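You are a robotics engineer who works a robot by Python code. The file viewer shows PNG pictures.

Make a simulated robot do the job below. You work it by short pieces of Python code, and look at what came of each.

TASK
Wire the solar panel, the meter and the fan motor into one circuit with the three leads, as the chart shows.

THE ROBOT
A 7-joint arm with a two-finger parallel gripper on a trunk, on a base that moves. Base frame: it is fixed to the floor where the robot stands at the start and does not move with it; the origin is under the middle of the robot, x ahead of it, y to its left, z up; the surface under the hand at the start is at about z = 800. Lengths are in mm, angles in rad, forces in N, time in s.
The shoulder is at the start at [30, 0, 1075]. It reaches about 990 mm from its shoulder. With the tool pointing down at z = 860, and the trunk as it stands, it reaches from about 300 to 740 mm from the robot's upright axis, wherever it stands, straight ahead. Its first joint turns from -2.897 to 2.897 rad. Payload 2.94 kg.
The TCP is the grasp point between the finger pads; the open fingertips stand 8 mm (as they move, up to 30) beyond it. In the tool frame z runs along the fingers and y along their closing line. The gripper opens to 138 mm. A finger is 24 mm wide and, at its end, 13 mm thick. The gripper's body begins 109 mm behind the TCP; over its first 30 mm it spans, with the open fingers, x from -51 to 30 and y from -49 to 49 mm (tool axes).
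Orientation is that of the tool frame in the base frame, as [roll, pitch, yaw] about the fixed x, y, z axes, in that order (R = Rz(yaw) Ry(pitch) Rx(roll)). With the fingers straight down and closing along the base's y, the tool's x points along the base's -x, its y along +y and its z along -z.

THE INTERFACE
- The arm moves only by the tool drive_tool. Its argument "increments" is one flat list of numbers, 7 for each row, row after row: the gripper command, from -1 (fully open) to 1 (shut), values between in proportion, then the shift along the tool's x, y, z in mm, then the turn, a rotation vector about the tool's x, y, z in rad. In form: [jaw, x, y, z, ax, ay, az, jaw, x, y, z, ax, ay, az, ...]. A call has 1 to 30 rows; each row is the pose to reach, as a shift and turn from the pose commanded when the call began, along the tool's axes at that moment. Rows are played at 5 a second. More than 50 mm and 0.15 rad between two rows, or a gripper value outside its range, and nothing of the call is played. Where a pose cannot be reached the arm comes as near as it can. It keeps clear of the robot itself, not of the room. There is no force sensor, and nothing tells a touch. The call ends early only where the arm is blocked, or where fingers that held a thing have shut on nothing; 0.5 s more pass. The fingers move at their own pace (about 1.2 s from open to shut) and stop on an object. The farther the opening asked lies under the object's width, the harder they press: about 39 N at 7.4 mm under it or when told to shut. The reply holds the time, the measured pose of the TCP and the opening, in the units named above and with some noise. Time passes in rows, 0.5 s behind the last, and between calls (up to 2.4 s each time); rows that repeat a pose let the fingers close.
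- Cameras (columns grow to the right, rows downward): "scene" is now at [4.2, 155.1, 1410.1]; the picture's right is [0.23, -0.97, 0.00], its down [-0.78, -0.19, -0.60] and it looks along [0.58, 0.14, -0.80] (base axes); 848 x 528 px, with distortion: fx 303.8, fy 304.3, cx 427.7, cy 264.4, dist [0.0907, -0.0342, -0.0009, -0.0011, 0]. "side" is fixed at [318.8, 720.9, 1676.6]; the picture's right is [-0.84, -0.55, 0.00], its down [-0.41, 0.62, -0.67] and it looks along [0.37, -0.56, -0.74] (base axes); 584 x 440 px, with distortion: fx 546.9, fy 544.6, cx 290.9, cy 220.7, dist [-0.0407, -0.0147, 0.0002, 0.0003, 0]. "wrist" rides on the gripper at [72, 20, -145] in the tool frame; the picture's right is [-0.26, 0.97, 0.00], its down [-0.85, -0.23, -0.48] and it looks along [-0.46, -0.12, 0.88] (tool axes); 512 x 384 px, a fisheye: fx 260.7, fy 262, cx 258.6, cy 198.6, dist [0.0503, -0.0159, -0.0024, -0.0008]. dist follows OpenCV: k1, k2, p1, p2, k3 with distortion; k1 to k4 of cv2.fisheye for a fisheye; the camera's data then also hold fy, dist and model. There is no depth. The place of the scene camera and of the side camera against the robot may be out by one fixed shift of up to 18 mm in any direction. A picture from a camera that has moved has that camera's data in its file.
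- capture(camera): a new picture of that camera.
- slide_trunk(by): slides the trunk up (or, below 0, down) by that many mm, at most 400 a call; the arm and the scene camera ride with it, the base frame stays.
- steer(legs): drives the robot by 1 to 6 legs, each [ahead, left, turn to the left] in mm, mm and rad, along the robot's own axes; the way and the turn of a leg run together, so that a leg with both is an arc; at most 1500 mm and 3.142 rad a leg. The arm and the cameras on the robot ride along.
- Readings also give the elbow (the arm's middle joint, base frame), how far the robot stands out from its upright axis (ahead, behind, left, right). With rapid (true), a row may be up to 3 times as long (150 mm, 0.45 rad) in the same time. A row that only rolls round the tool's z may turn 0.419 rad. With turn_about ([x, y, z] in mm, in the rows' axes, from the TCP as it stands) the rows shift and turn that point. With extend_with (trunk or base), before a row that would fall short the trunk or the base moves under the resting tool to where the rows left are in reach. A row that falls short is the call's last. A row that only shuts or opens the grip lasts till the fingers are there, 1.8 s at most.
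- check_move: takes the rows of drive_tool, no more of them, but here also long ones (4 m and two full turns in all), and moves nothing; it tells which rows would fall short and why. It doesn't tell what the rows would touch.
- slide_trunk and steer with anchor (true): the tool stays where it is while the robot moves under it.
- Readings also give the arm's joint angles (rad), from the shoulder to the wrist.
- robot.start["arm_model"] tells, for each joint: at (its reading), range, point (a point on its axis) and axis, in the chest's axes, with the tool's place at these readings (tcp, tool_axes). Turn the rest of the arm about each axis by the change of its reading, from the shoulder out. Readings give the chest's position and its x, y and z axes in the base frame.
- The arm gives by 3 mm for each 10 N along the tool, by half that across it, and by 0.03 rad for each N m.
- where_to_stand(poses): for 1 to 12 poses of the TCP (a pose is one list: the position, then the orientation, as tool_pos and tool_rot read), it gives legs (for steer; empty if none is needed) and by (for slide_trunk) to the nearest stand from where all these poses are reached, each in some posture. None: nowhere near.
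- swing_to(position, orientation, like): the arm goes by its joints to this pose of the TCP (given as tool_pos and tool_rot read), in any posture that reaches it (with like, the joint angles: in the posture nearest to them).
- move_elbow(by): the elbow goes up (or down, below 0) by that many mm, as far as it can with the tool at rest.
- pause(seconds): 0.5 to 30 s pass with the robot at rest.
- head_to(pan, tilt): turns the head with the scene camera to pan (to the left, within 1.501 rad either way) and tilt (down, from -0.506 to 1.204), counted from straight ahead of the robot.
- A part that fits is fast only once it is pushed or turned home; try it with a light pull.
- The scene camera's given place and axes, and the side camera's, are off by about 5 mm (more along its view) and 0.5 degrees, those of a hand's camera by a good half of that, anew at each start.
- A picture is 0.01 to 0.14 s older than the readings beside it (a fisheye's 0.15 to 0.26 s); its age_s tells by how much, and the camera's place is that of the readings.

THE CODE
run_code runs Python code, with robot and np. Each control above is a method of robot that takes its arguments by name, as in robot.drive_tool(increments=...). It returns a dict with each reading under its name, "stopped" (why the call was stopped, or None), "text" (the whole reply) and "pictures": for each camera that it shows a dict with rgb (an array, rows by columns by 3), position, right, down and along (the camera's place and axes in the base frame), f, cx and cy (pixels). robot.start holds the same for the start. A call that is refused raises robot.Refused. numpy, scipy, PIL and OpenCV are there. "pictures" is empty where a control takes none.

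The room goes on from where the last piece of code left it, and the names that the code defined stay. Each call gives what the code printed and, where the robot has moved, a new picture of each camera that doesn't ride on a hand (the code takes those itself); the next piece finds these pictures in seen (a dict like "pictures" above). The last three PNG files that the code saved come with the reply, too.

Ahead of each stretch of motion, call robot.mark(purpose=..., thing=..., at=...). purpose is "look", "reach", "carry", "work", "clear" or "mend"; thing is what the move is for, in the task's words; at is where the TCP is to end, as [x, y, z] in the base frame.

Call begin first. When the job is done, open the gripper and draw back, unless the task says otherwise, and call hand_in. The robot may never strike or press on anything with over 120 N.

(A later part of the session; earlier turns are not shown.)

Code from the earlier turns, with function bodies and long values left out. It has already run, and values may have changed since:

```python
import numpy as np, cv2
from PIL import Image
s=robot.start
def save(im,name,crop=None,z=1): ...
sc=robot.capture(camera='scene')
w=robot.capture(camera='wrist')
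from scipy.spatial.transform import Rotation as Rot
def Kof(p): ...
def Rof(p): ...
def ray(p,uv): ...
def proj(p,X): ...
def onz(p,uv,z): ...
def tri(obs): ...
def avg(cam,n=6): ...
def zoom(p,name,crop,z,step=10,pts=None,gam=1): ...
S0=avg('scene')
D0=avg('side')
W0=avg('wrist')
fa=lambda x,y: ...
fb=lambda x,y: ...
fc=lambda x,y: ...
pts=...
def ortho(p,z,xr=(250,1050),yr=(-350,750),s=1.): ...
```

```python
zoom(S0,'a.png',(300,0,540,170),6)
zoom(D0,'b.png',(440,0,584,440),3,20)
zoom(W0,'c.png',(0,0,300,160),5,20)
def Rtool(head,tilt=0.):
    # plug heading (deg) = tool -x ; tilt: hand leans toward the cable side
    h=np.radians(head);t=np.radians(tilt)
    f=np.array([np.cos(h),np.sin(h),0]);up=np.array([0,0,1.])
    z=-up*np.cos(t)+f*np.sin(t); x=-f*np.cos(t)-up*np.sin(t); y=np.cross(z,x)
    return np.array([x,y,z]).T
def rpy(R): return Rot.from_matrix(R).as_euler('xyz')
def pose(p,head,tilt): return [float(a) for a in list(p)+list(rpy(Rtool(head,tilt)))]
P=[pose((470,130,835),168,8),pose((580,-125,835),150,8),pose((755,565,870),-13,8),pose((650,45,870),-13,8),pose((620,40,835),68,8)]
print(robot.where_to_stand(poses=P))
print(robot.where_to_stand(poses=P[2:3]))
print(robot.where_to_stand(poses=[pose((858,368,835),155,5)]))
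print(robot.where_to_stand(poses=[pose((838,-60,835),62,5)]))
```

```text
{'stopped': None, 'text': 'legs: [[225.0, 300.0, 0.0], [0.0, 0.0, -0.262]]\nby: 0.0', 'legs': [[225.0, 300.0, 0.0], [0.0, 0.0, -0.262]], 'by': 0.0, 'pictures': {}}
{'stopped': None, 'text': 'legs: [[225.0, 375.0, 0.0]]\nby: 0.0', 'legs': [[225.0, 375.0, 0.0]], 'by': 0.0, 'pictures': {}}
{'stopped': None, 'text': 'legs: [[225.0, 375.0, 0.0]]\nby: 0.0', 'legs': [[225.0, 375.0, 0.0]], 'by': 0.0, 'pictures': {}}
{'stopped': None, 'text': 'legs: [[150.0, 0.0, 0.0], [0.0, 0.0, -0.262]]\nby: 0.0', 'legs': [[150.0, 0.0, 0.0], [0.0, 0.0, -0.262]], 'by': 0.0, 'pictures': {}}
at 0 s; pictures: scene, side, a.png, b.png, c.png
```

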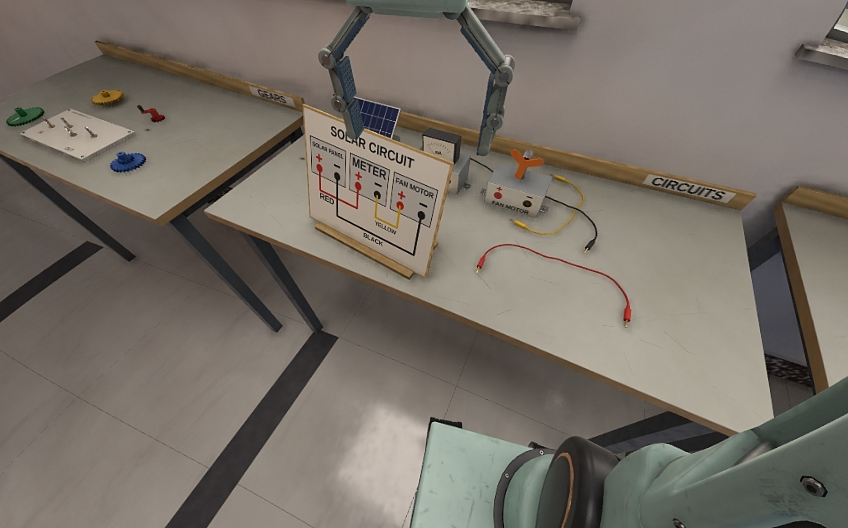

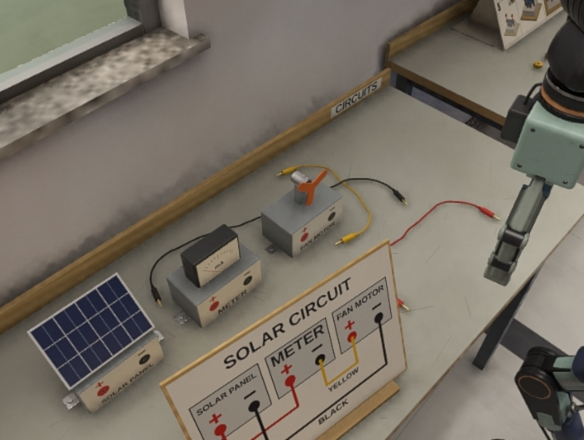

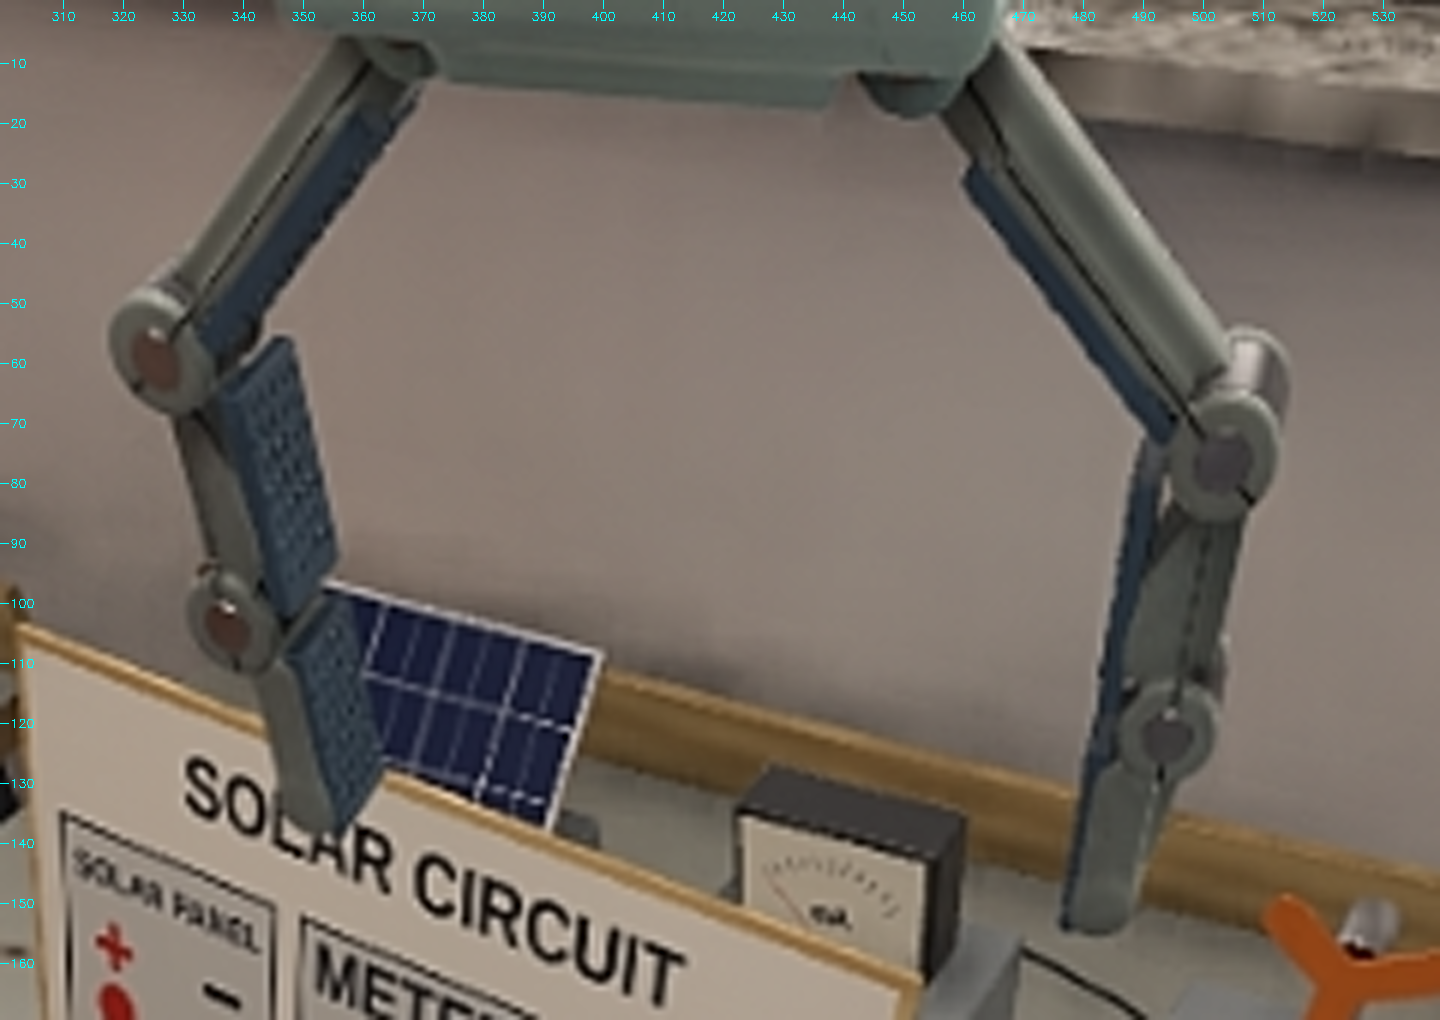

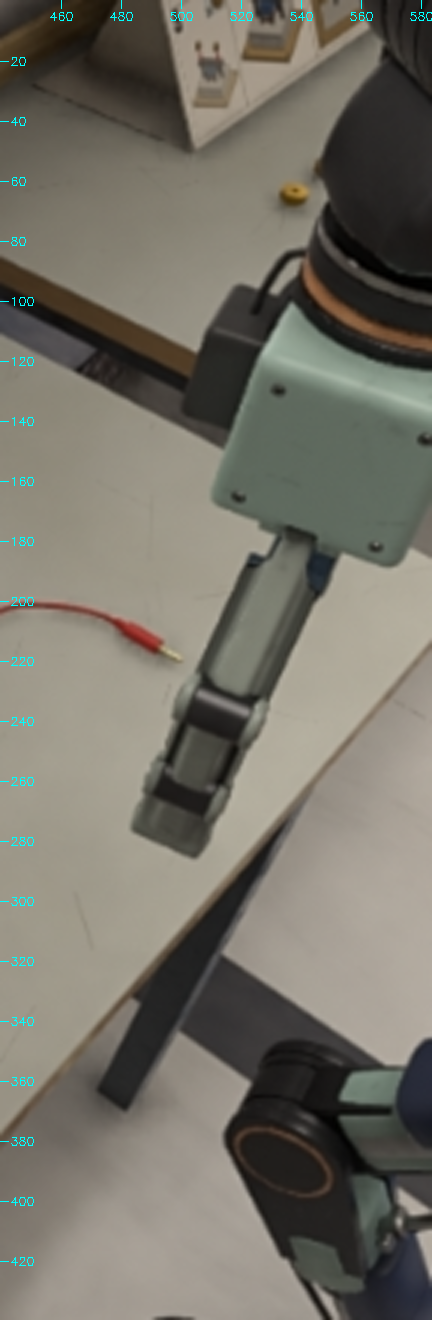

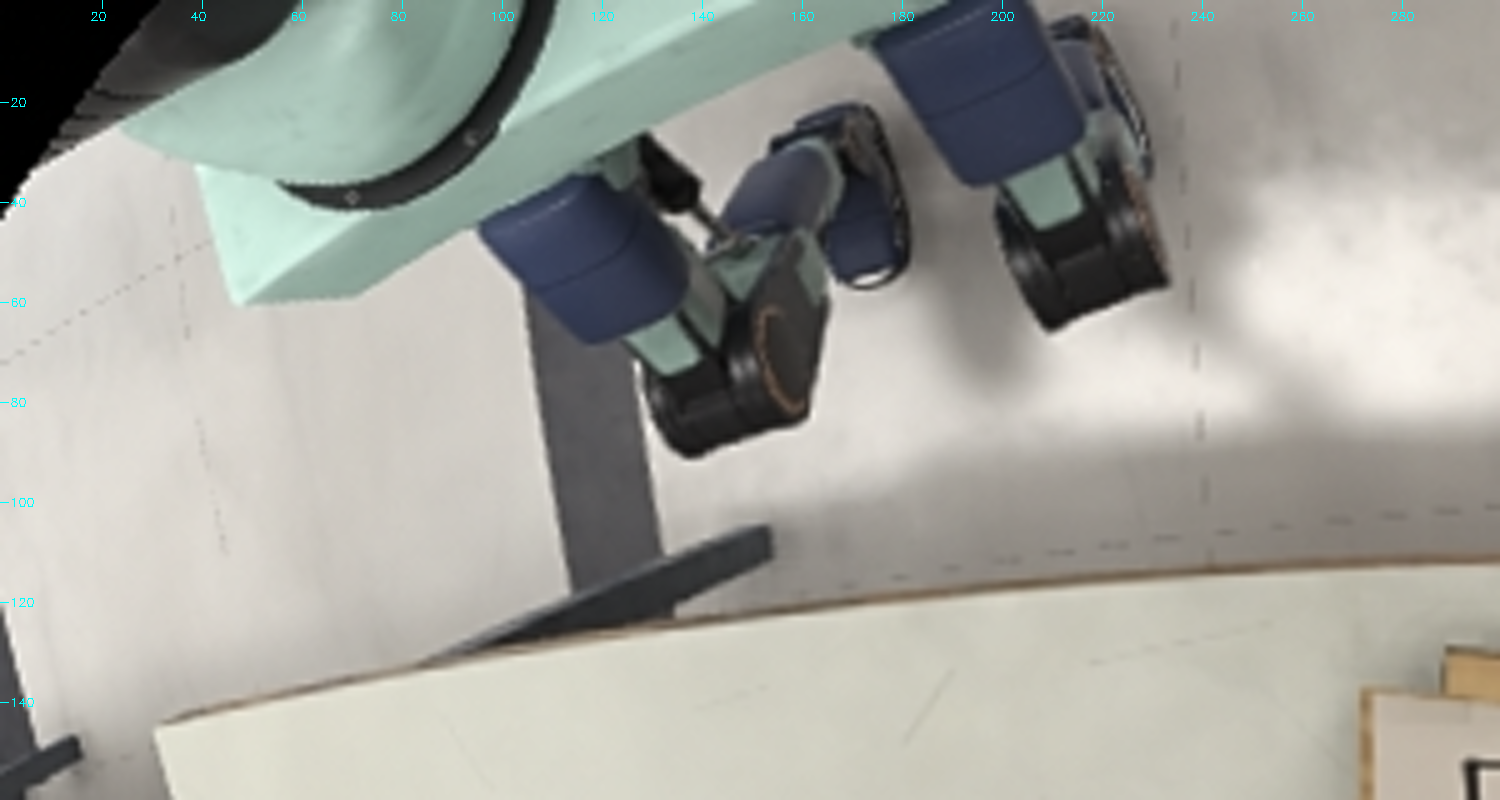

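```python
from scipy.optimize import least_squares
def Z(c0,c1,z): return lambda x,y:(c0+(x+.5)/z-.5,c1+(y+.5)/z-.5)
wa=Z(90,150,7);wb=Z(260,120,6);db=Z(200,150,7);da=Z(20,250,7);sc_=Z(460,140,6);sa=Z(300,0,6);dg=Z(440,0,3);wc=Z(0,0,5)
O={'fan+':dict(W=wa(1113,799),D=db(732,610),S=sc_(227,333)),
'fan-':dict(W=wa(896,803),D=db(922,465),S=sc_(404,383)),
'fTFL':dict(W=wa(1216,866),D=db(643,591),S=sc_(168,252)),
'fTFR':dict(W=wa(804,871),D=db(1000,323),S=sc_(506,341)),
'fTBL':dict(W=wa(1220,1028),D=db(428,436),S=sc_(233,143)),
'fBFL':dict(W=wa(1212,736),D=db(648,756),S=sc_(146,375)),
'redR':dict(W=wa(96,200),D=dg(181,659),S=sc_(997,1126)),
'redL':dict(W=wa(964,144),D=db(1466,1120),S=sc_(100,799)),
'yelN':dict(W=wa(972,662),D=db(944,658),S=sc_(299,476)),
'yelF':dict(D=db(531,181),S=sc_(541,206)),
'blkN':dict(D=db(1457,383),S=sc_(745,677)),
'met-':dict(W=wb(288,851),D=db(335,914)),
'met+':dict(W=wb(470,838),D=db(100,1093)),
'cTR':dict(W=wb(71,803),D=db(1322,622),S=sa(921,975)),
'cTL':dict(D=da(974,940),S=sa(14,624)),
'cBR':dict(W=wb(75,107),D=fb(1221,687),S=fa(584,790)),
'c1':dict(W=wb(226,419),D=fb(1136,533),S=fa(565,541)),
'c2':dict(W=wb(412,435),D=fb(1056,589),S=fa(480,500)),
'c3':dict(W=wb(610,449),D=fb(960,657),S=fa(388,457)),
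'c4':dict(D=fb(871,721),S=fa(312,421)),
'c5':dict(D=fb(762,797),S=fa(228,384)),
'c6':dict(D=fb(661,869),S=fa(157,351)),
'pTR':dict(W=wb(743,1157),D=da(679,157),S=sa(604,652)),
'pBR':dict(W=wb(733,901),D=da(946,538)),
'mTFR':dict(W=wb(299,1067),D=db(259,604),S=sa(924,862)),
'mTFL':dict(W=wb(533,1048),D=da(1232,110),S=sa(741,814)),
'mBFL':dict(W=wb(498,941),D=da(1264,258)),
'fanblade':dict(W=wa(1010,962),D=db(762,375),S=sc_(349,219)),
}
def adj(p,v):
    q=dict(p);R=Rot.from_rotvec(v[3:]).as_matrix()@Rof(p)
    q['position']=np.array(p['position'])+v[:3];q['right'],q['down'],q['along']=R.T;return q
cams=dict(S=S0,D=D0,W=W0);names=list(O)
X0=np.array([tri([(cams[c],uv) for c,uv in O[k].items()])[0] for k in names])
T0=np.array(s['tool_pos']);R0=Rot.from_euler('xyz',s['tool_rot']).as_matrix()
G=[((12,69,8),dict(S=sa(338,838),W=wb(612,178))),((12,-69,8),dict(S=sa(1062,926),W=wa(412,371)))]
def res(x):
    cs={c:adj(cams[c],x[6*i:6*i+6]) for i,c in enumerate('SDW')};X=x[18:].reshape(-1,3);r=[]
    for k,P in zip(names,X):
        for c,uv in O[k].items(): r+=list((proj(cs[c],P)-uv)/.4)
    for g,o in G:
        for c,uv in o.items(): r+=list((proj(cs[c],T0+R0@g)-uv)/2)
    r+=list(x[:18]/np.array([12]*3+[.009]*3+[12]*3+[.009]*3+[2]*3+[.004]*3))
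    return np.array(r)
f=least_squares(res,np.r_[np.zeros(18),X0.ravel()],x_scale='jac',loss='soft_l1')
print(f.cost);cv=f.x[:18].reshape(3,6);print(cv[:,:3],np.degrees(cv[:,3:]).round(2))
XP=dict(zip(names,f.x[18:].reshape(-1,3)))
S1,D1,W1=[adj(cams[c],cv[i]) for i,c in enumerate('SDW')];cs=dict(S=S1,D=D1,W=W1)
for k in names: print(k,XP[k],[(proj(cs[c],XP[k])-uv).round(1).tolist() for c,uv in O[k].items()])
for g,o in G: print([(proj(cs[c],T0+R0@g)-uv) for c,uv in o.items()])
zs=XP['fan+'][2]
for k,uv in dict(sp=da(583,986),sm=da(872,766),mp=db(100,1093),mm=db(335,914)).items(): print(k,onz(D1,uv,zs))
zt=XP['fBFL'][2]
print('edge',[onz(W1,wc(*q),zt) for q in [(157,726),(700,622),(1400,562)]])
print('knee',tri([(W1,wc(1143,215)),(D1,dg(285,1160))]))
```

```text
32.19951851580564
[[ 8.  -5.9 -9.4]
 [ 5.6 -2.2 -6.7]
 [ 0.5  1.9 -5. ]] [[-0.1 -0.  -0.5]
 [-0.1 -0.3  0.1]
 [ 0.1  0.1  0.1]]
fan+ [695.  107.2 835.6] [[0.2, 0.1], [0.1, 0.0], [0.1, 0.1]]
fan- [678.4  27.6 835.1] [[0.3, 0.1], [0.1, -0.1], [0.0, 0.2]]
fTFL [703.3 141.6 871.1] [[-0.8, -0.1], [-0.1, 0.3], [-0.0, -0.7]]
fTFR [673.1  -4.7 870.1] [[-0.9, 0.1], [-0.1, 0.1], [-0.3, 0.0]]
fTBL [790.  121.8 867.9] [[-0.3, -0.4], [-0.1, -0.4], [-0.5, -0.0]]
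fBFL [702.5 140.7 798.6] [[-0.6, -0.4], [-0.1, -0.1], [-0.3, -0.2]]
redR [ 380.9 -190.7  799.8] [[0.0, 0.7], [0.2, 0.4], [0.1, -0.0]]
redL [449.4 127.4 799.9] [[0.0, -0.1], [0.0, 0.2], [0.4, -0.3]]
yelN [647.7  63.6 800.2] [[0.0, 0.5], [0.1, 0.3], [0.1, 0.0]]
yelF [866.7 -41.  801.3] [[-0.0, -0.0], [-0.0, 0.0]]
blkN [ 568.6 -121.9  801.6] [[0.0, 0.1], [0.1, -0.1]]
met- [727.4 256.  835.1] [[0.0, -0.1], [-0.0, -0.1]]
met+ [744.9 335.1 834.2] [[0.0, -0.1], [-0.0, -0.1]]
cTR [ 489.   211.3 1065. ] [[-0.1, -0.2], [-0.1, -0.2], [-0.2, -0.1]]
cTL [ 615.3  563.3 1063.2] [[0.1, 0.3], [0.6, -0.5]]
cBR [401.4 243.  807.6] [[0.1, -0.1], [-0.1, -0.7], [-0.3, 0.6]]
c1 [462.1 266.4 948.2] [[-0.1, -0.1], [-0.0, -0.0], [-0.0, -0.1]]
c2 [480.4 317.7 949. ] [[0.1, -0.0], [0.0, -0.1], [0.1, 0.1]]
c3 [500.9 376.  949. ] [[0.3, 0.3], [0.1, 0.0], [0.1, 0.3]]
c4 [519.  427.5 949.5] [[-0.0, -0.2], [-0.2, 0.2]]
c5 [540.2 485.7 948.5] [[0.0, 0.0], [0.0, -0.0]]
c6 [558.3 537.4 948.3] [[-0.0, -0.0], [-0.0, 0.0]]
pTR [862.6 424.3 950.2] [[0.1, -0.3], [-0.0, -0.2], [0.0, 0.0]]
pBR [780.5 441.7 876.8] [[-0.0, 0.1], [0.0, 0.1]]
mTFR [751.4 244.6 936.2] [[0.7, 0.4], [0.1, 0.2], [1.2, 0.2]]
mTFL [770.1 335.3 936.1] [[-0.2, 0.1], [0.0, 0.2], [-0.0, -0.2]]
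mBFL [769.7 335.6 875.4] [[-0.1, 0.2], [0.0, 0.1]]
fanblade [711.   67.6 892.3] [[0.5, -0.5], [0.0, -1.0], [0.0, 0.1]]
[array([ 1.3, -0.4]), array([-1.4,  0.5])]
[array([-3.4,  0.4]), array([ 4.3, -0.7])]
sp [793.  563.6 835.6]
sm [775.9 484.5 835.6]
mp [744.1 335.9 835.6]
mm [726.9 256.4 835.6]
edge [array([ 212.3, -392.1,  798.6]), array([289.3, -30.8, 798.6]), array([354.9, 271. , 798.6])]
knee (array([211.1, 218.8, 902.5]), array([6.1, 6.1]))
at 0 s; pictures: none, as the robot has not moved
```

```python
print('knee',tri([(W1,wc(785,360)),(D1,dg(285,1160))]))
def show(r):
    print(r['text']); 
    if r['stopped']: print('STOPPED',r['stopped'])
robot.mark(purpose='reach',thing='red lead',at=[526,452,1343])
r=robot.slide_trunk(by=140);show(r)
if not r['stopped']:
    Wt=avg('wrist');St=avg('scene')
    r=robot.steer(legs=[[119,305,-0.21]]);show(r)
    robot.mark(purpose='look',thing='leads and sockets',at=r['tool_pos'])
    r=robot.head_to(pan=-0.25,tilt=0.95);show(r)
W2=avg('wrist');save(W2['rgb'],'a.png',None,2)
```

```text
knee (array([149.4, -98.8, 413.8]), array([0.4, 0.4]))
t: 2.3
tool_pos: [332.1, 235.2, 1341.6]
tool_rot: [-3.131, -0.013, 3.139]
opening: 137.9
joint angles: [0.241, 0.03, 0.925, 1.534, -0.023, 1.609, 0.688]
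elbow: [66.8, 18.8, 1574.9]
trunk travel left (down, up): [-435.0, 19.0]
robot x, y, heading: [-2.7, 4.1, 0.006]
stands out: [388.0, 283.0, 330.0, 283.0]
chest position: [0.2, 0.4, 1213.8]
chest axes: [[1.0, 0.0, 0.0], [0.0, 1.0, 0.0], [0.0, 0.0, 1.0]]
head pan, tilt: [0.236, 0.934]
t: 5.7
tool_pos: [524.7, 449.8, 1342.7]
tool_rot: [-3.13, -0.015, 2.931]
opening: 137.9
joint angles: [0.241, 0.03, 0.925, 1.532, -0.023, 1.611, 0.688]
elbow: [220.9, 295.1, 1571.8]
trunk travel left (down, up): [-434.0, 19.0]
robot x, y, heading: [148.6, 287.1, -0.209]
stands out: [388.0, 283.0, 330.0, 283.0]
chest position: [149.0, 286.7, 1213.9]
chest axes: [[0.9785, -0.2062, 0.0001], [0.2062, 0.9785, -0.0001], [-0.0001, 0.0001, 1.0]]
head pan, tilt: [0.236, 0.934]
t: 7.0
tool_pos: [525.0, 449.8, 1342.6]
tool_rot: [-3.13, -0.015, 2.931]
opening: 137.9
joint angles: [0.241, 0.03, 0.925, 1.532, -0.023, 1.611, 0.688]
elbow: [220.9, 295.1, 1571.8]
trunk travel left (down, up): [-434.0, 19.0]
robot x, y, heading: [148.7, 287.3, -0.209]
stands out: [388.0, 283.0, 330.0, 283.0]
chest position: [149.2, 286.8, 1213.9]
chest axes: [[0.9785, -0.2062, 0.0], [0.2062, 0.9785, 0.0], [0.0, 0.0, 1.0]]
head pan, tilt: [-0.25, 0.949]
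at 7 s; pictures: scene, side, a.png
```

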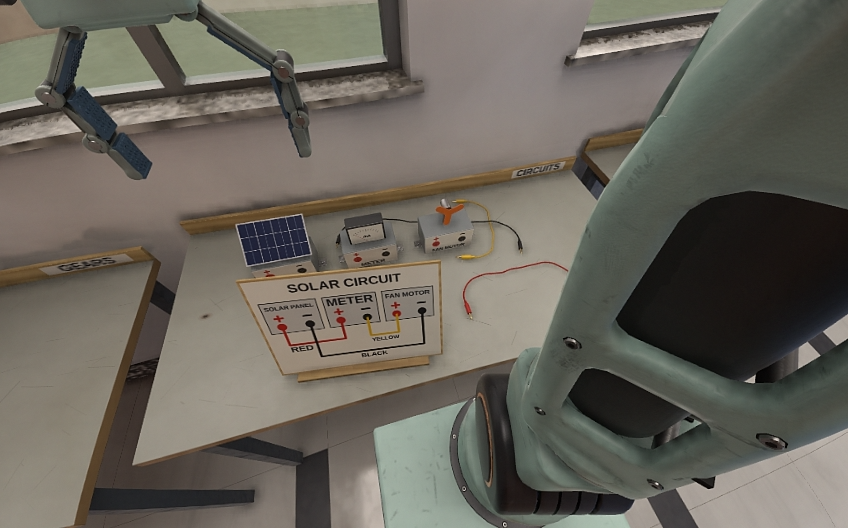

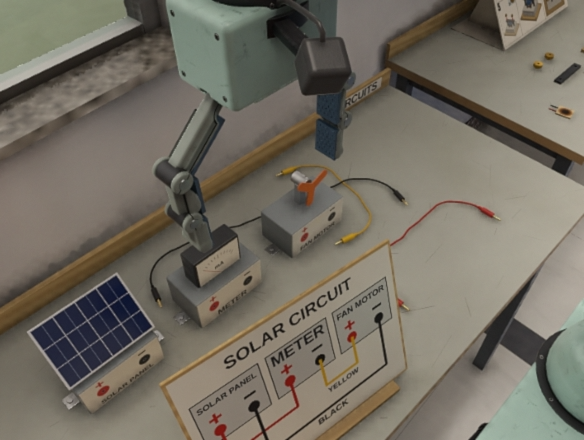

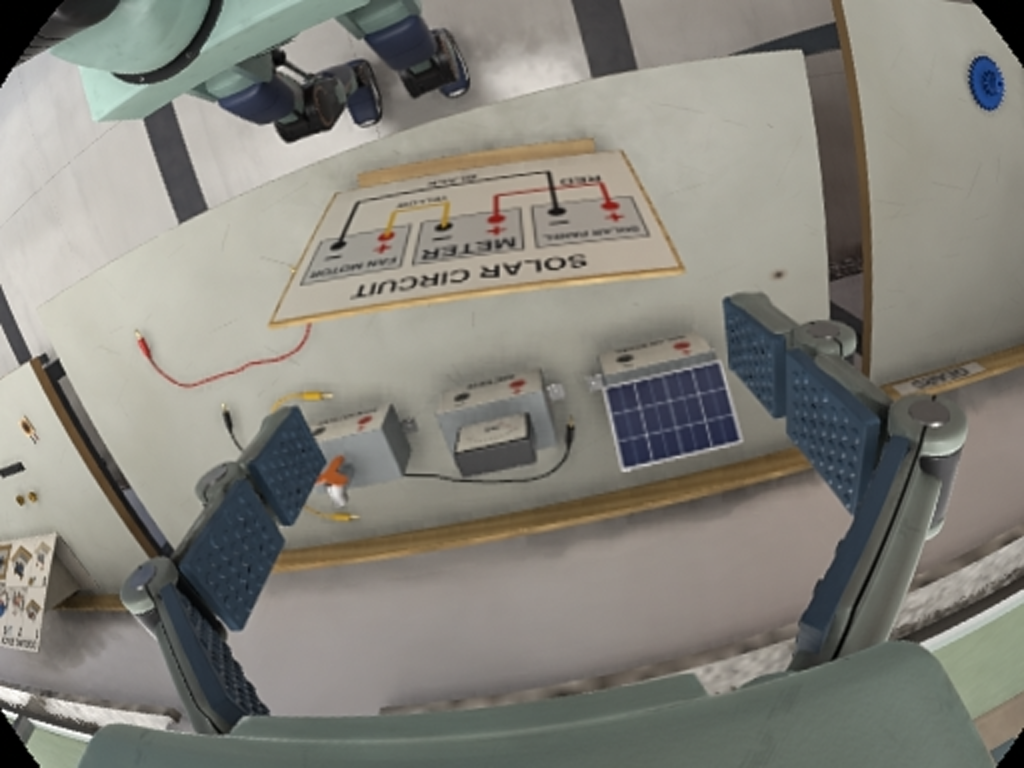

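```python
from scipy.interpolate import CubicSpline, PchipInterpolator
last=r;LOG=[]
def cur():
    return np.array(last['tool_pos'],float),Rot.from_euler('xyz',last['tool_rot']).as_matrix()
def jaw(o): return float(np.clip(1-2*o/138.,-1,1))
state=dict(head=-12.0,open=138.,tilt=0.)
def headof(R,near):
    h=np.degrees(np.arctan2(-R[1,0],-R[0,0]));return h+360*np.round((near-h)/360)
def plan(wps,v=45.,w=0.14,start=None,acc=.34):
    # wps: (x,y,z,heading,opening[,tilt]); smooth path with eased ends
    if start is None:
        p,R=cur();h=headof(R,state['head']);st=[*p,h,state['open'],state['tilt']]
    else: st=list(start)+[0.]*(6-len(start))
    W=np.array([st]+[list(q)+[0.]*(6-len(q)) for q in wps],float)
    d=np.maximum(np.linalg.norm(np.diff(W[:,:3],axis=0),axis=1),1e-3)
    u=np.r_[0,np.cumsum(d)]
    sp=PchipInterpolator(u,W);uu=np.linspace(0,u[-1],800);Q=sp(uu)
    dq=np.diff(Q,axis=0)
    c=np.maximum(np.linalg.norm(dq[:,:3],axis=1)/v,np.radians(np.hypot(dq[:,3],dq[:,5]))/w)+1e-9
    C=np.r_[0,np.cumsum(c)];n=1
    while True:
        pr=np.array([min(1,acc*(i+1),acc*(n-i)) for i in range(n)])
        if pr.sum()>=C[-1]: break
        n+=1
    return sp(np.interp(np.cumsum(pr)/pr.sum()*C[-1],C,uu))
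def rows(Q):
    p,R=cur();out=[]
    for q in Q:
        out+=[jaw(q[4]),*(R.T@(q[:3]-p)),*Rot.from_matrix(R.T@Rtool(q[3],q[5])).as_rotvec()]
    return [float(a) for a in out]
def brief(r):
    p,R=cur()
    print('t',r['t'],'pos',r['tool_pos'],'head %.1f'%headof(R,state['head']),'zax',np.round(R[:2,2],3).tolist(),'open',r['opening'],'q',r['joint angles'],'elbow',r['elbow'],'chest',r['chest position'],'STOP '+r['text'] if r['stopped'] else '')
def check(Q): print(len(Q),robot.check_move(increments=rows(Q))['text'])
def play(Q):
    global last
    assert len(Q)<=30,len(Q)
    last=robot.drive_tool(increments=rows(Q));LOG.append(last['text'])
    state.update(head=Q[-1][3],open=Q[-1][4],tilt=Q[-1][5]);brief(last);return not last['stopped']
print([onz(S1,sc_(*q),801) for q in [(997,1126),(1001,1083),(1008,1012),(1010,992)]])
Q=plan([(470,130,1230,-100,80),(425,-130,960,-191,42)])
print(Q);check(Q)
```

```text
[array([ 380.1, -189.9,  801. ]), array([ 397.7, -193.7,  801. ]), array([ 428. , -200.4,  801. ]), array([ 436.9, -202.3,  801. ])]
[[ 523.2  439.3 1341.1  -14.7  136.     0. ]
 [ 519.6  418.5 1337.6  -20.   132.     0. ]
 [ 514.4  388.1 1331.5  -27.8  126.2    0. ]
 [ 509.3  358.2 1324.3  -35.5  120.5    0. ]
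 [ 504.2  328.7 1316.   -43.3  115.     0. ]
 [ 499.2  299.7 1306.6  -51.1  109.6    0. ]
 [ 494.3  271.2 1296.4  -58.8  104.4    0. ]
 [ 489.5  243.2 1285.3  -66.6   99.3    0. ]
 [ 484.8  215.8 1273.5  -74.4   94.4    0. ]
 [ 480.2  189.1 1261.   -82.1   89.8    0. ]
 [ 475.7  162.9 1247.8  -89.9   85.4    0. ]
 [ 471.3  137.5 1234.2  -97.6   81.2    0. ]
 [ 467.   112.8 1219.8 -105.4   77.3    0. ]
 [ 462.8   88.4 1203.7 -113.2   73.4    0. ]
 [ 458.7   64.3 1186.  -120.9   69.6    0. ]
 [ 454.6   40.7 1166.6 -128.7   65.9    0. ]
 [ 450.6   17.5 1145.6 -136.5   62.4    0. ]
 [ 446.6   -5.3 1123.2 -144.2   58.9    0. ]
 [ 442.8  -27.5 1099.3 -152.    55.7    0. ]
 [ 439.   -49.2 1074.  -159.8   52.5    0. ]
 [ 435.4  -70.3 1047.4 -167.5   49.6    0. ]
 [ 431.8  -90.7 1019.6 -175.3   46.9    0. ]
 [ 428.4 -110.5  990.6 -183.1   44.3    0. ]
 [ 426.1 -123.6  970.3 -188.4   42.7    0. ]
 [ 425.  -130.   960.  -191.    42.     0. ]]
25 every row is in reach
at 7 s; pictures: scene, side
```

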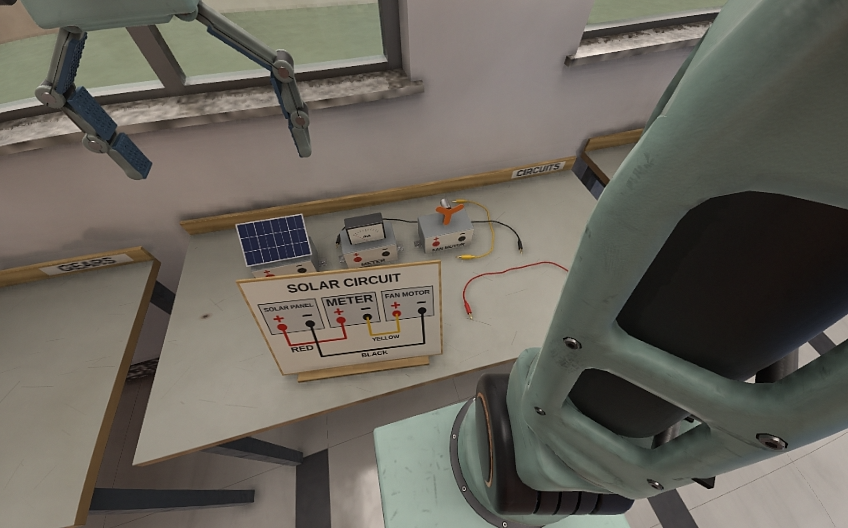

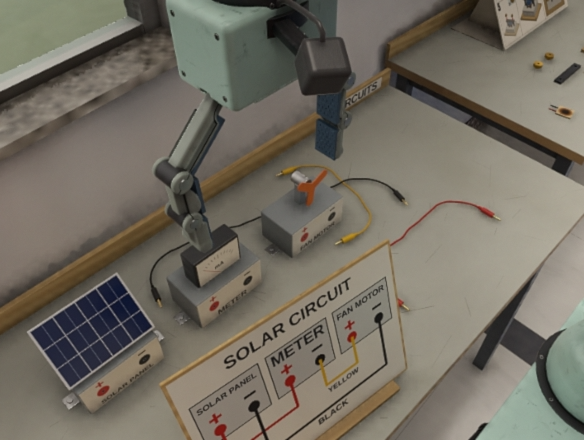

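```python
robot.mark(purpose='reach',thing='red lead',at=[416,-198,828])
Q=plan([(480,130,1230,-100,80),(422,-145,925,-192,36)])
play(Q)
A1=avg('wrist');A1d=avg('side')
zoom(A1,'a.png',(0,0,512,384),3,20,pts=proj(A1,[[380.1,-189.9,801],[428,-200.4,801]]))
```

```text
t 14.8 pos [420.5, -145.0, 924.2] head -192.1 zax [-0.001, 0.002] open 36.0 q [0.236, 0.92, -0.827, 1.815, 0.906, 0.84, 1.62] elbow [439.2, 128.2, 1414.2] chest [149.3, 286.9, 1214.1]
at 15 s; pictures: scene, side, a.png
```

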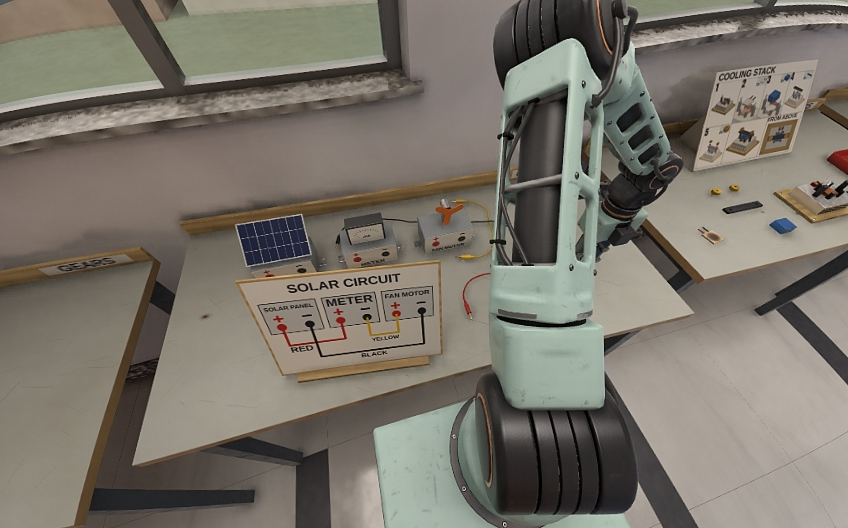

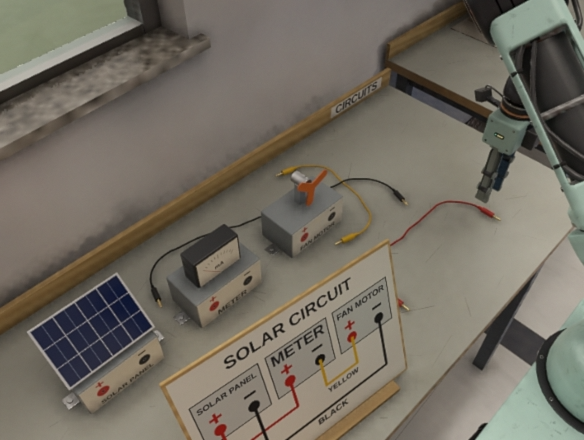

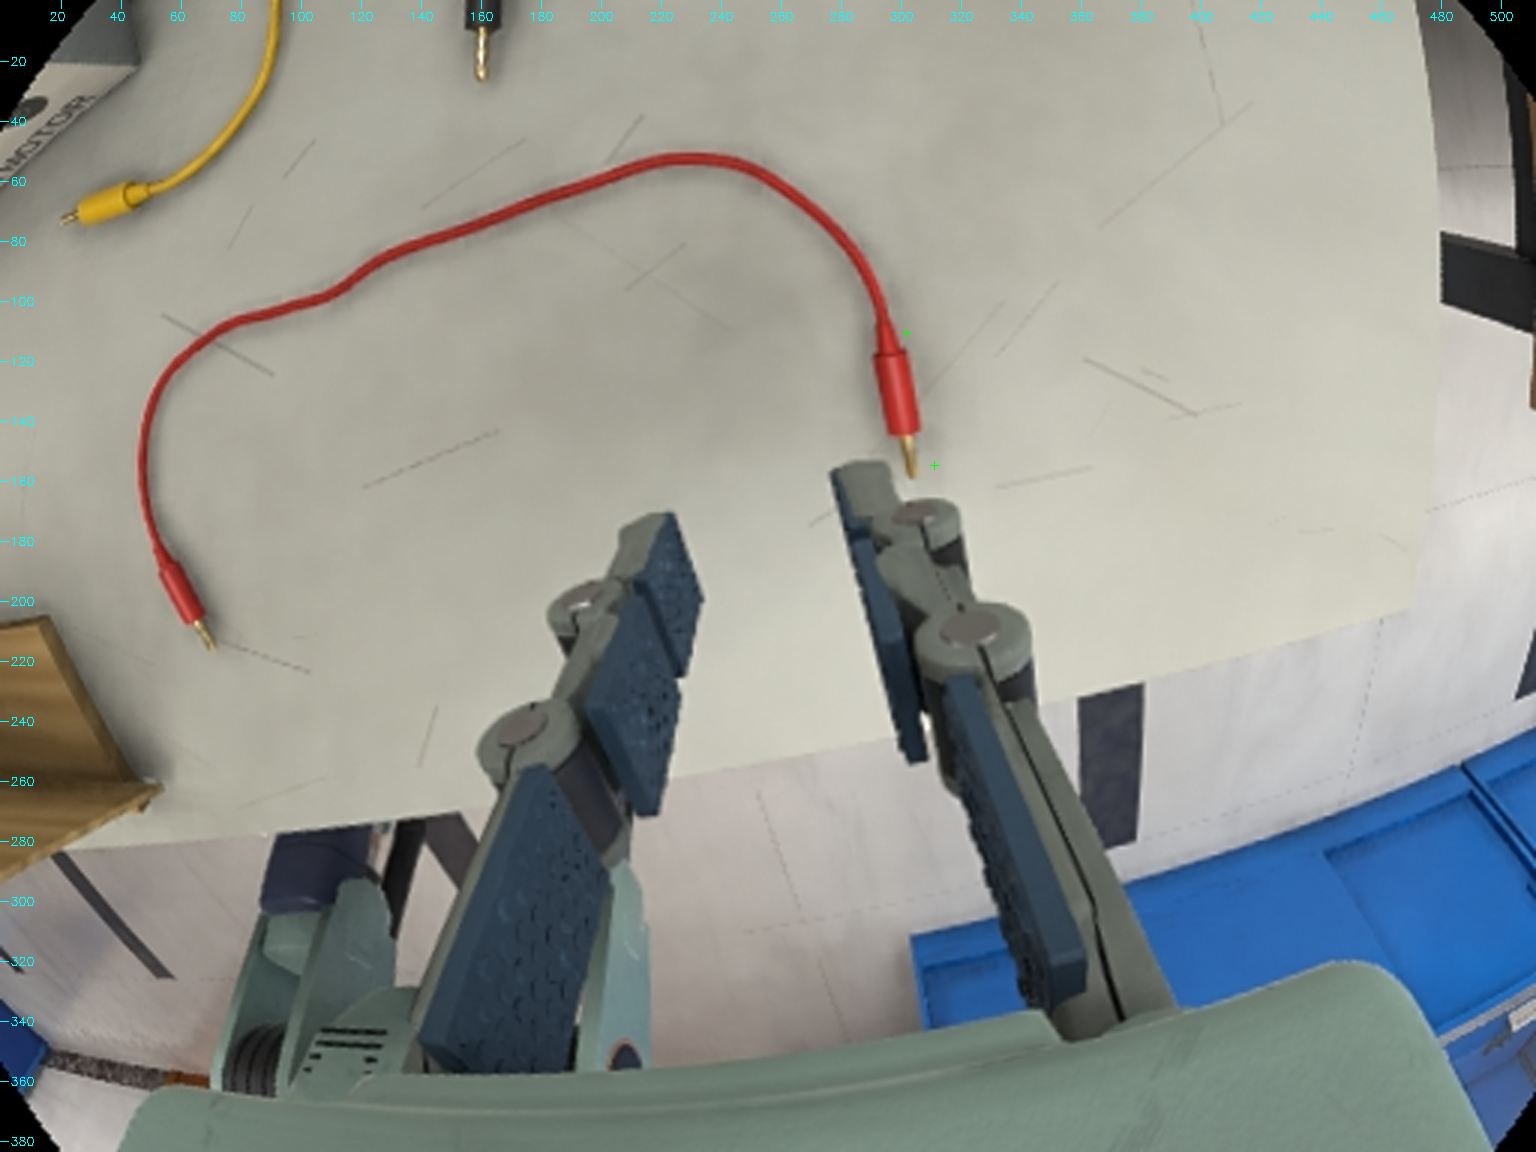

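```python
zoom(A1,'a.png',(190,90,350,230),9)
zoom(A1,'b.png',(0,0,180,270),5)
zoom(W2,'c.png',(50,70,390,280),5)
```

```text
at 15 s; pictures: a.png, b.png, c.png
```

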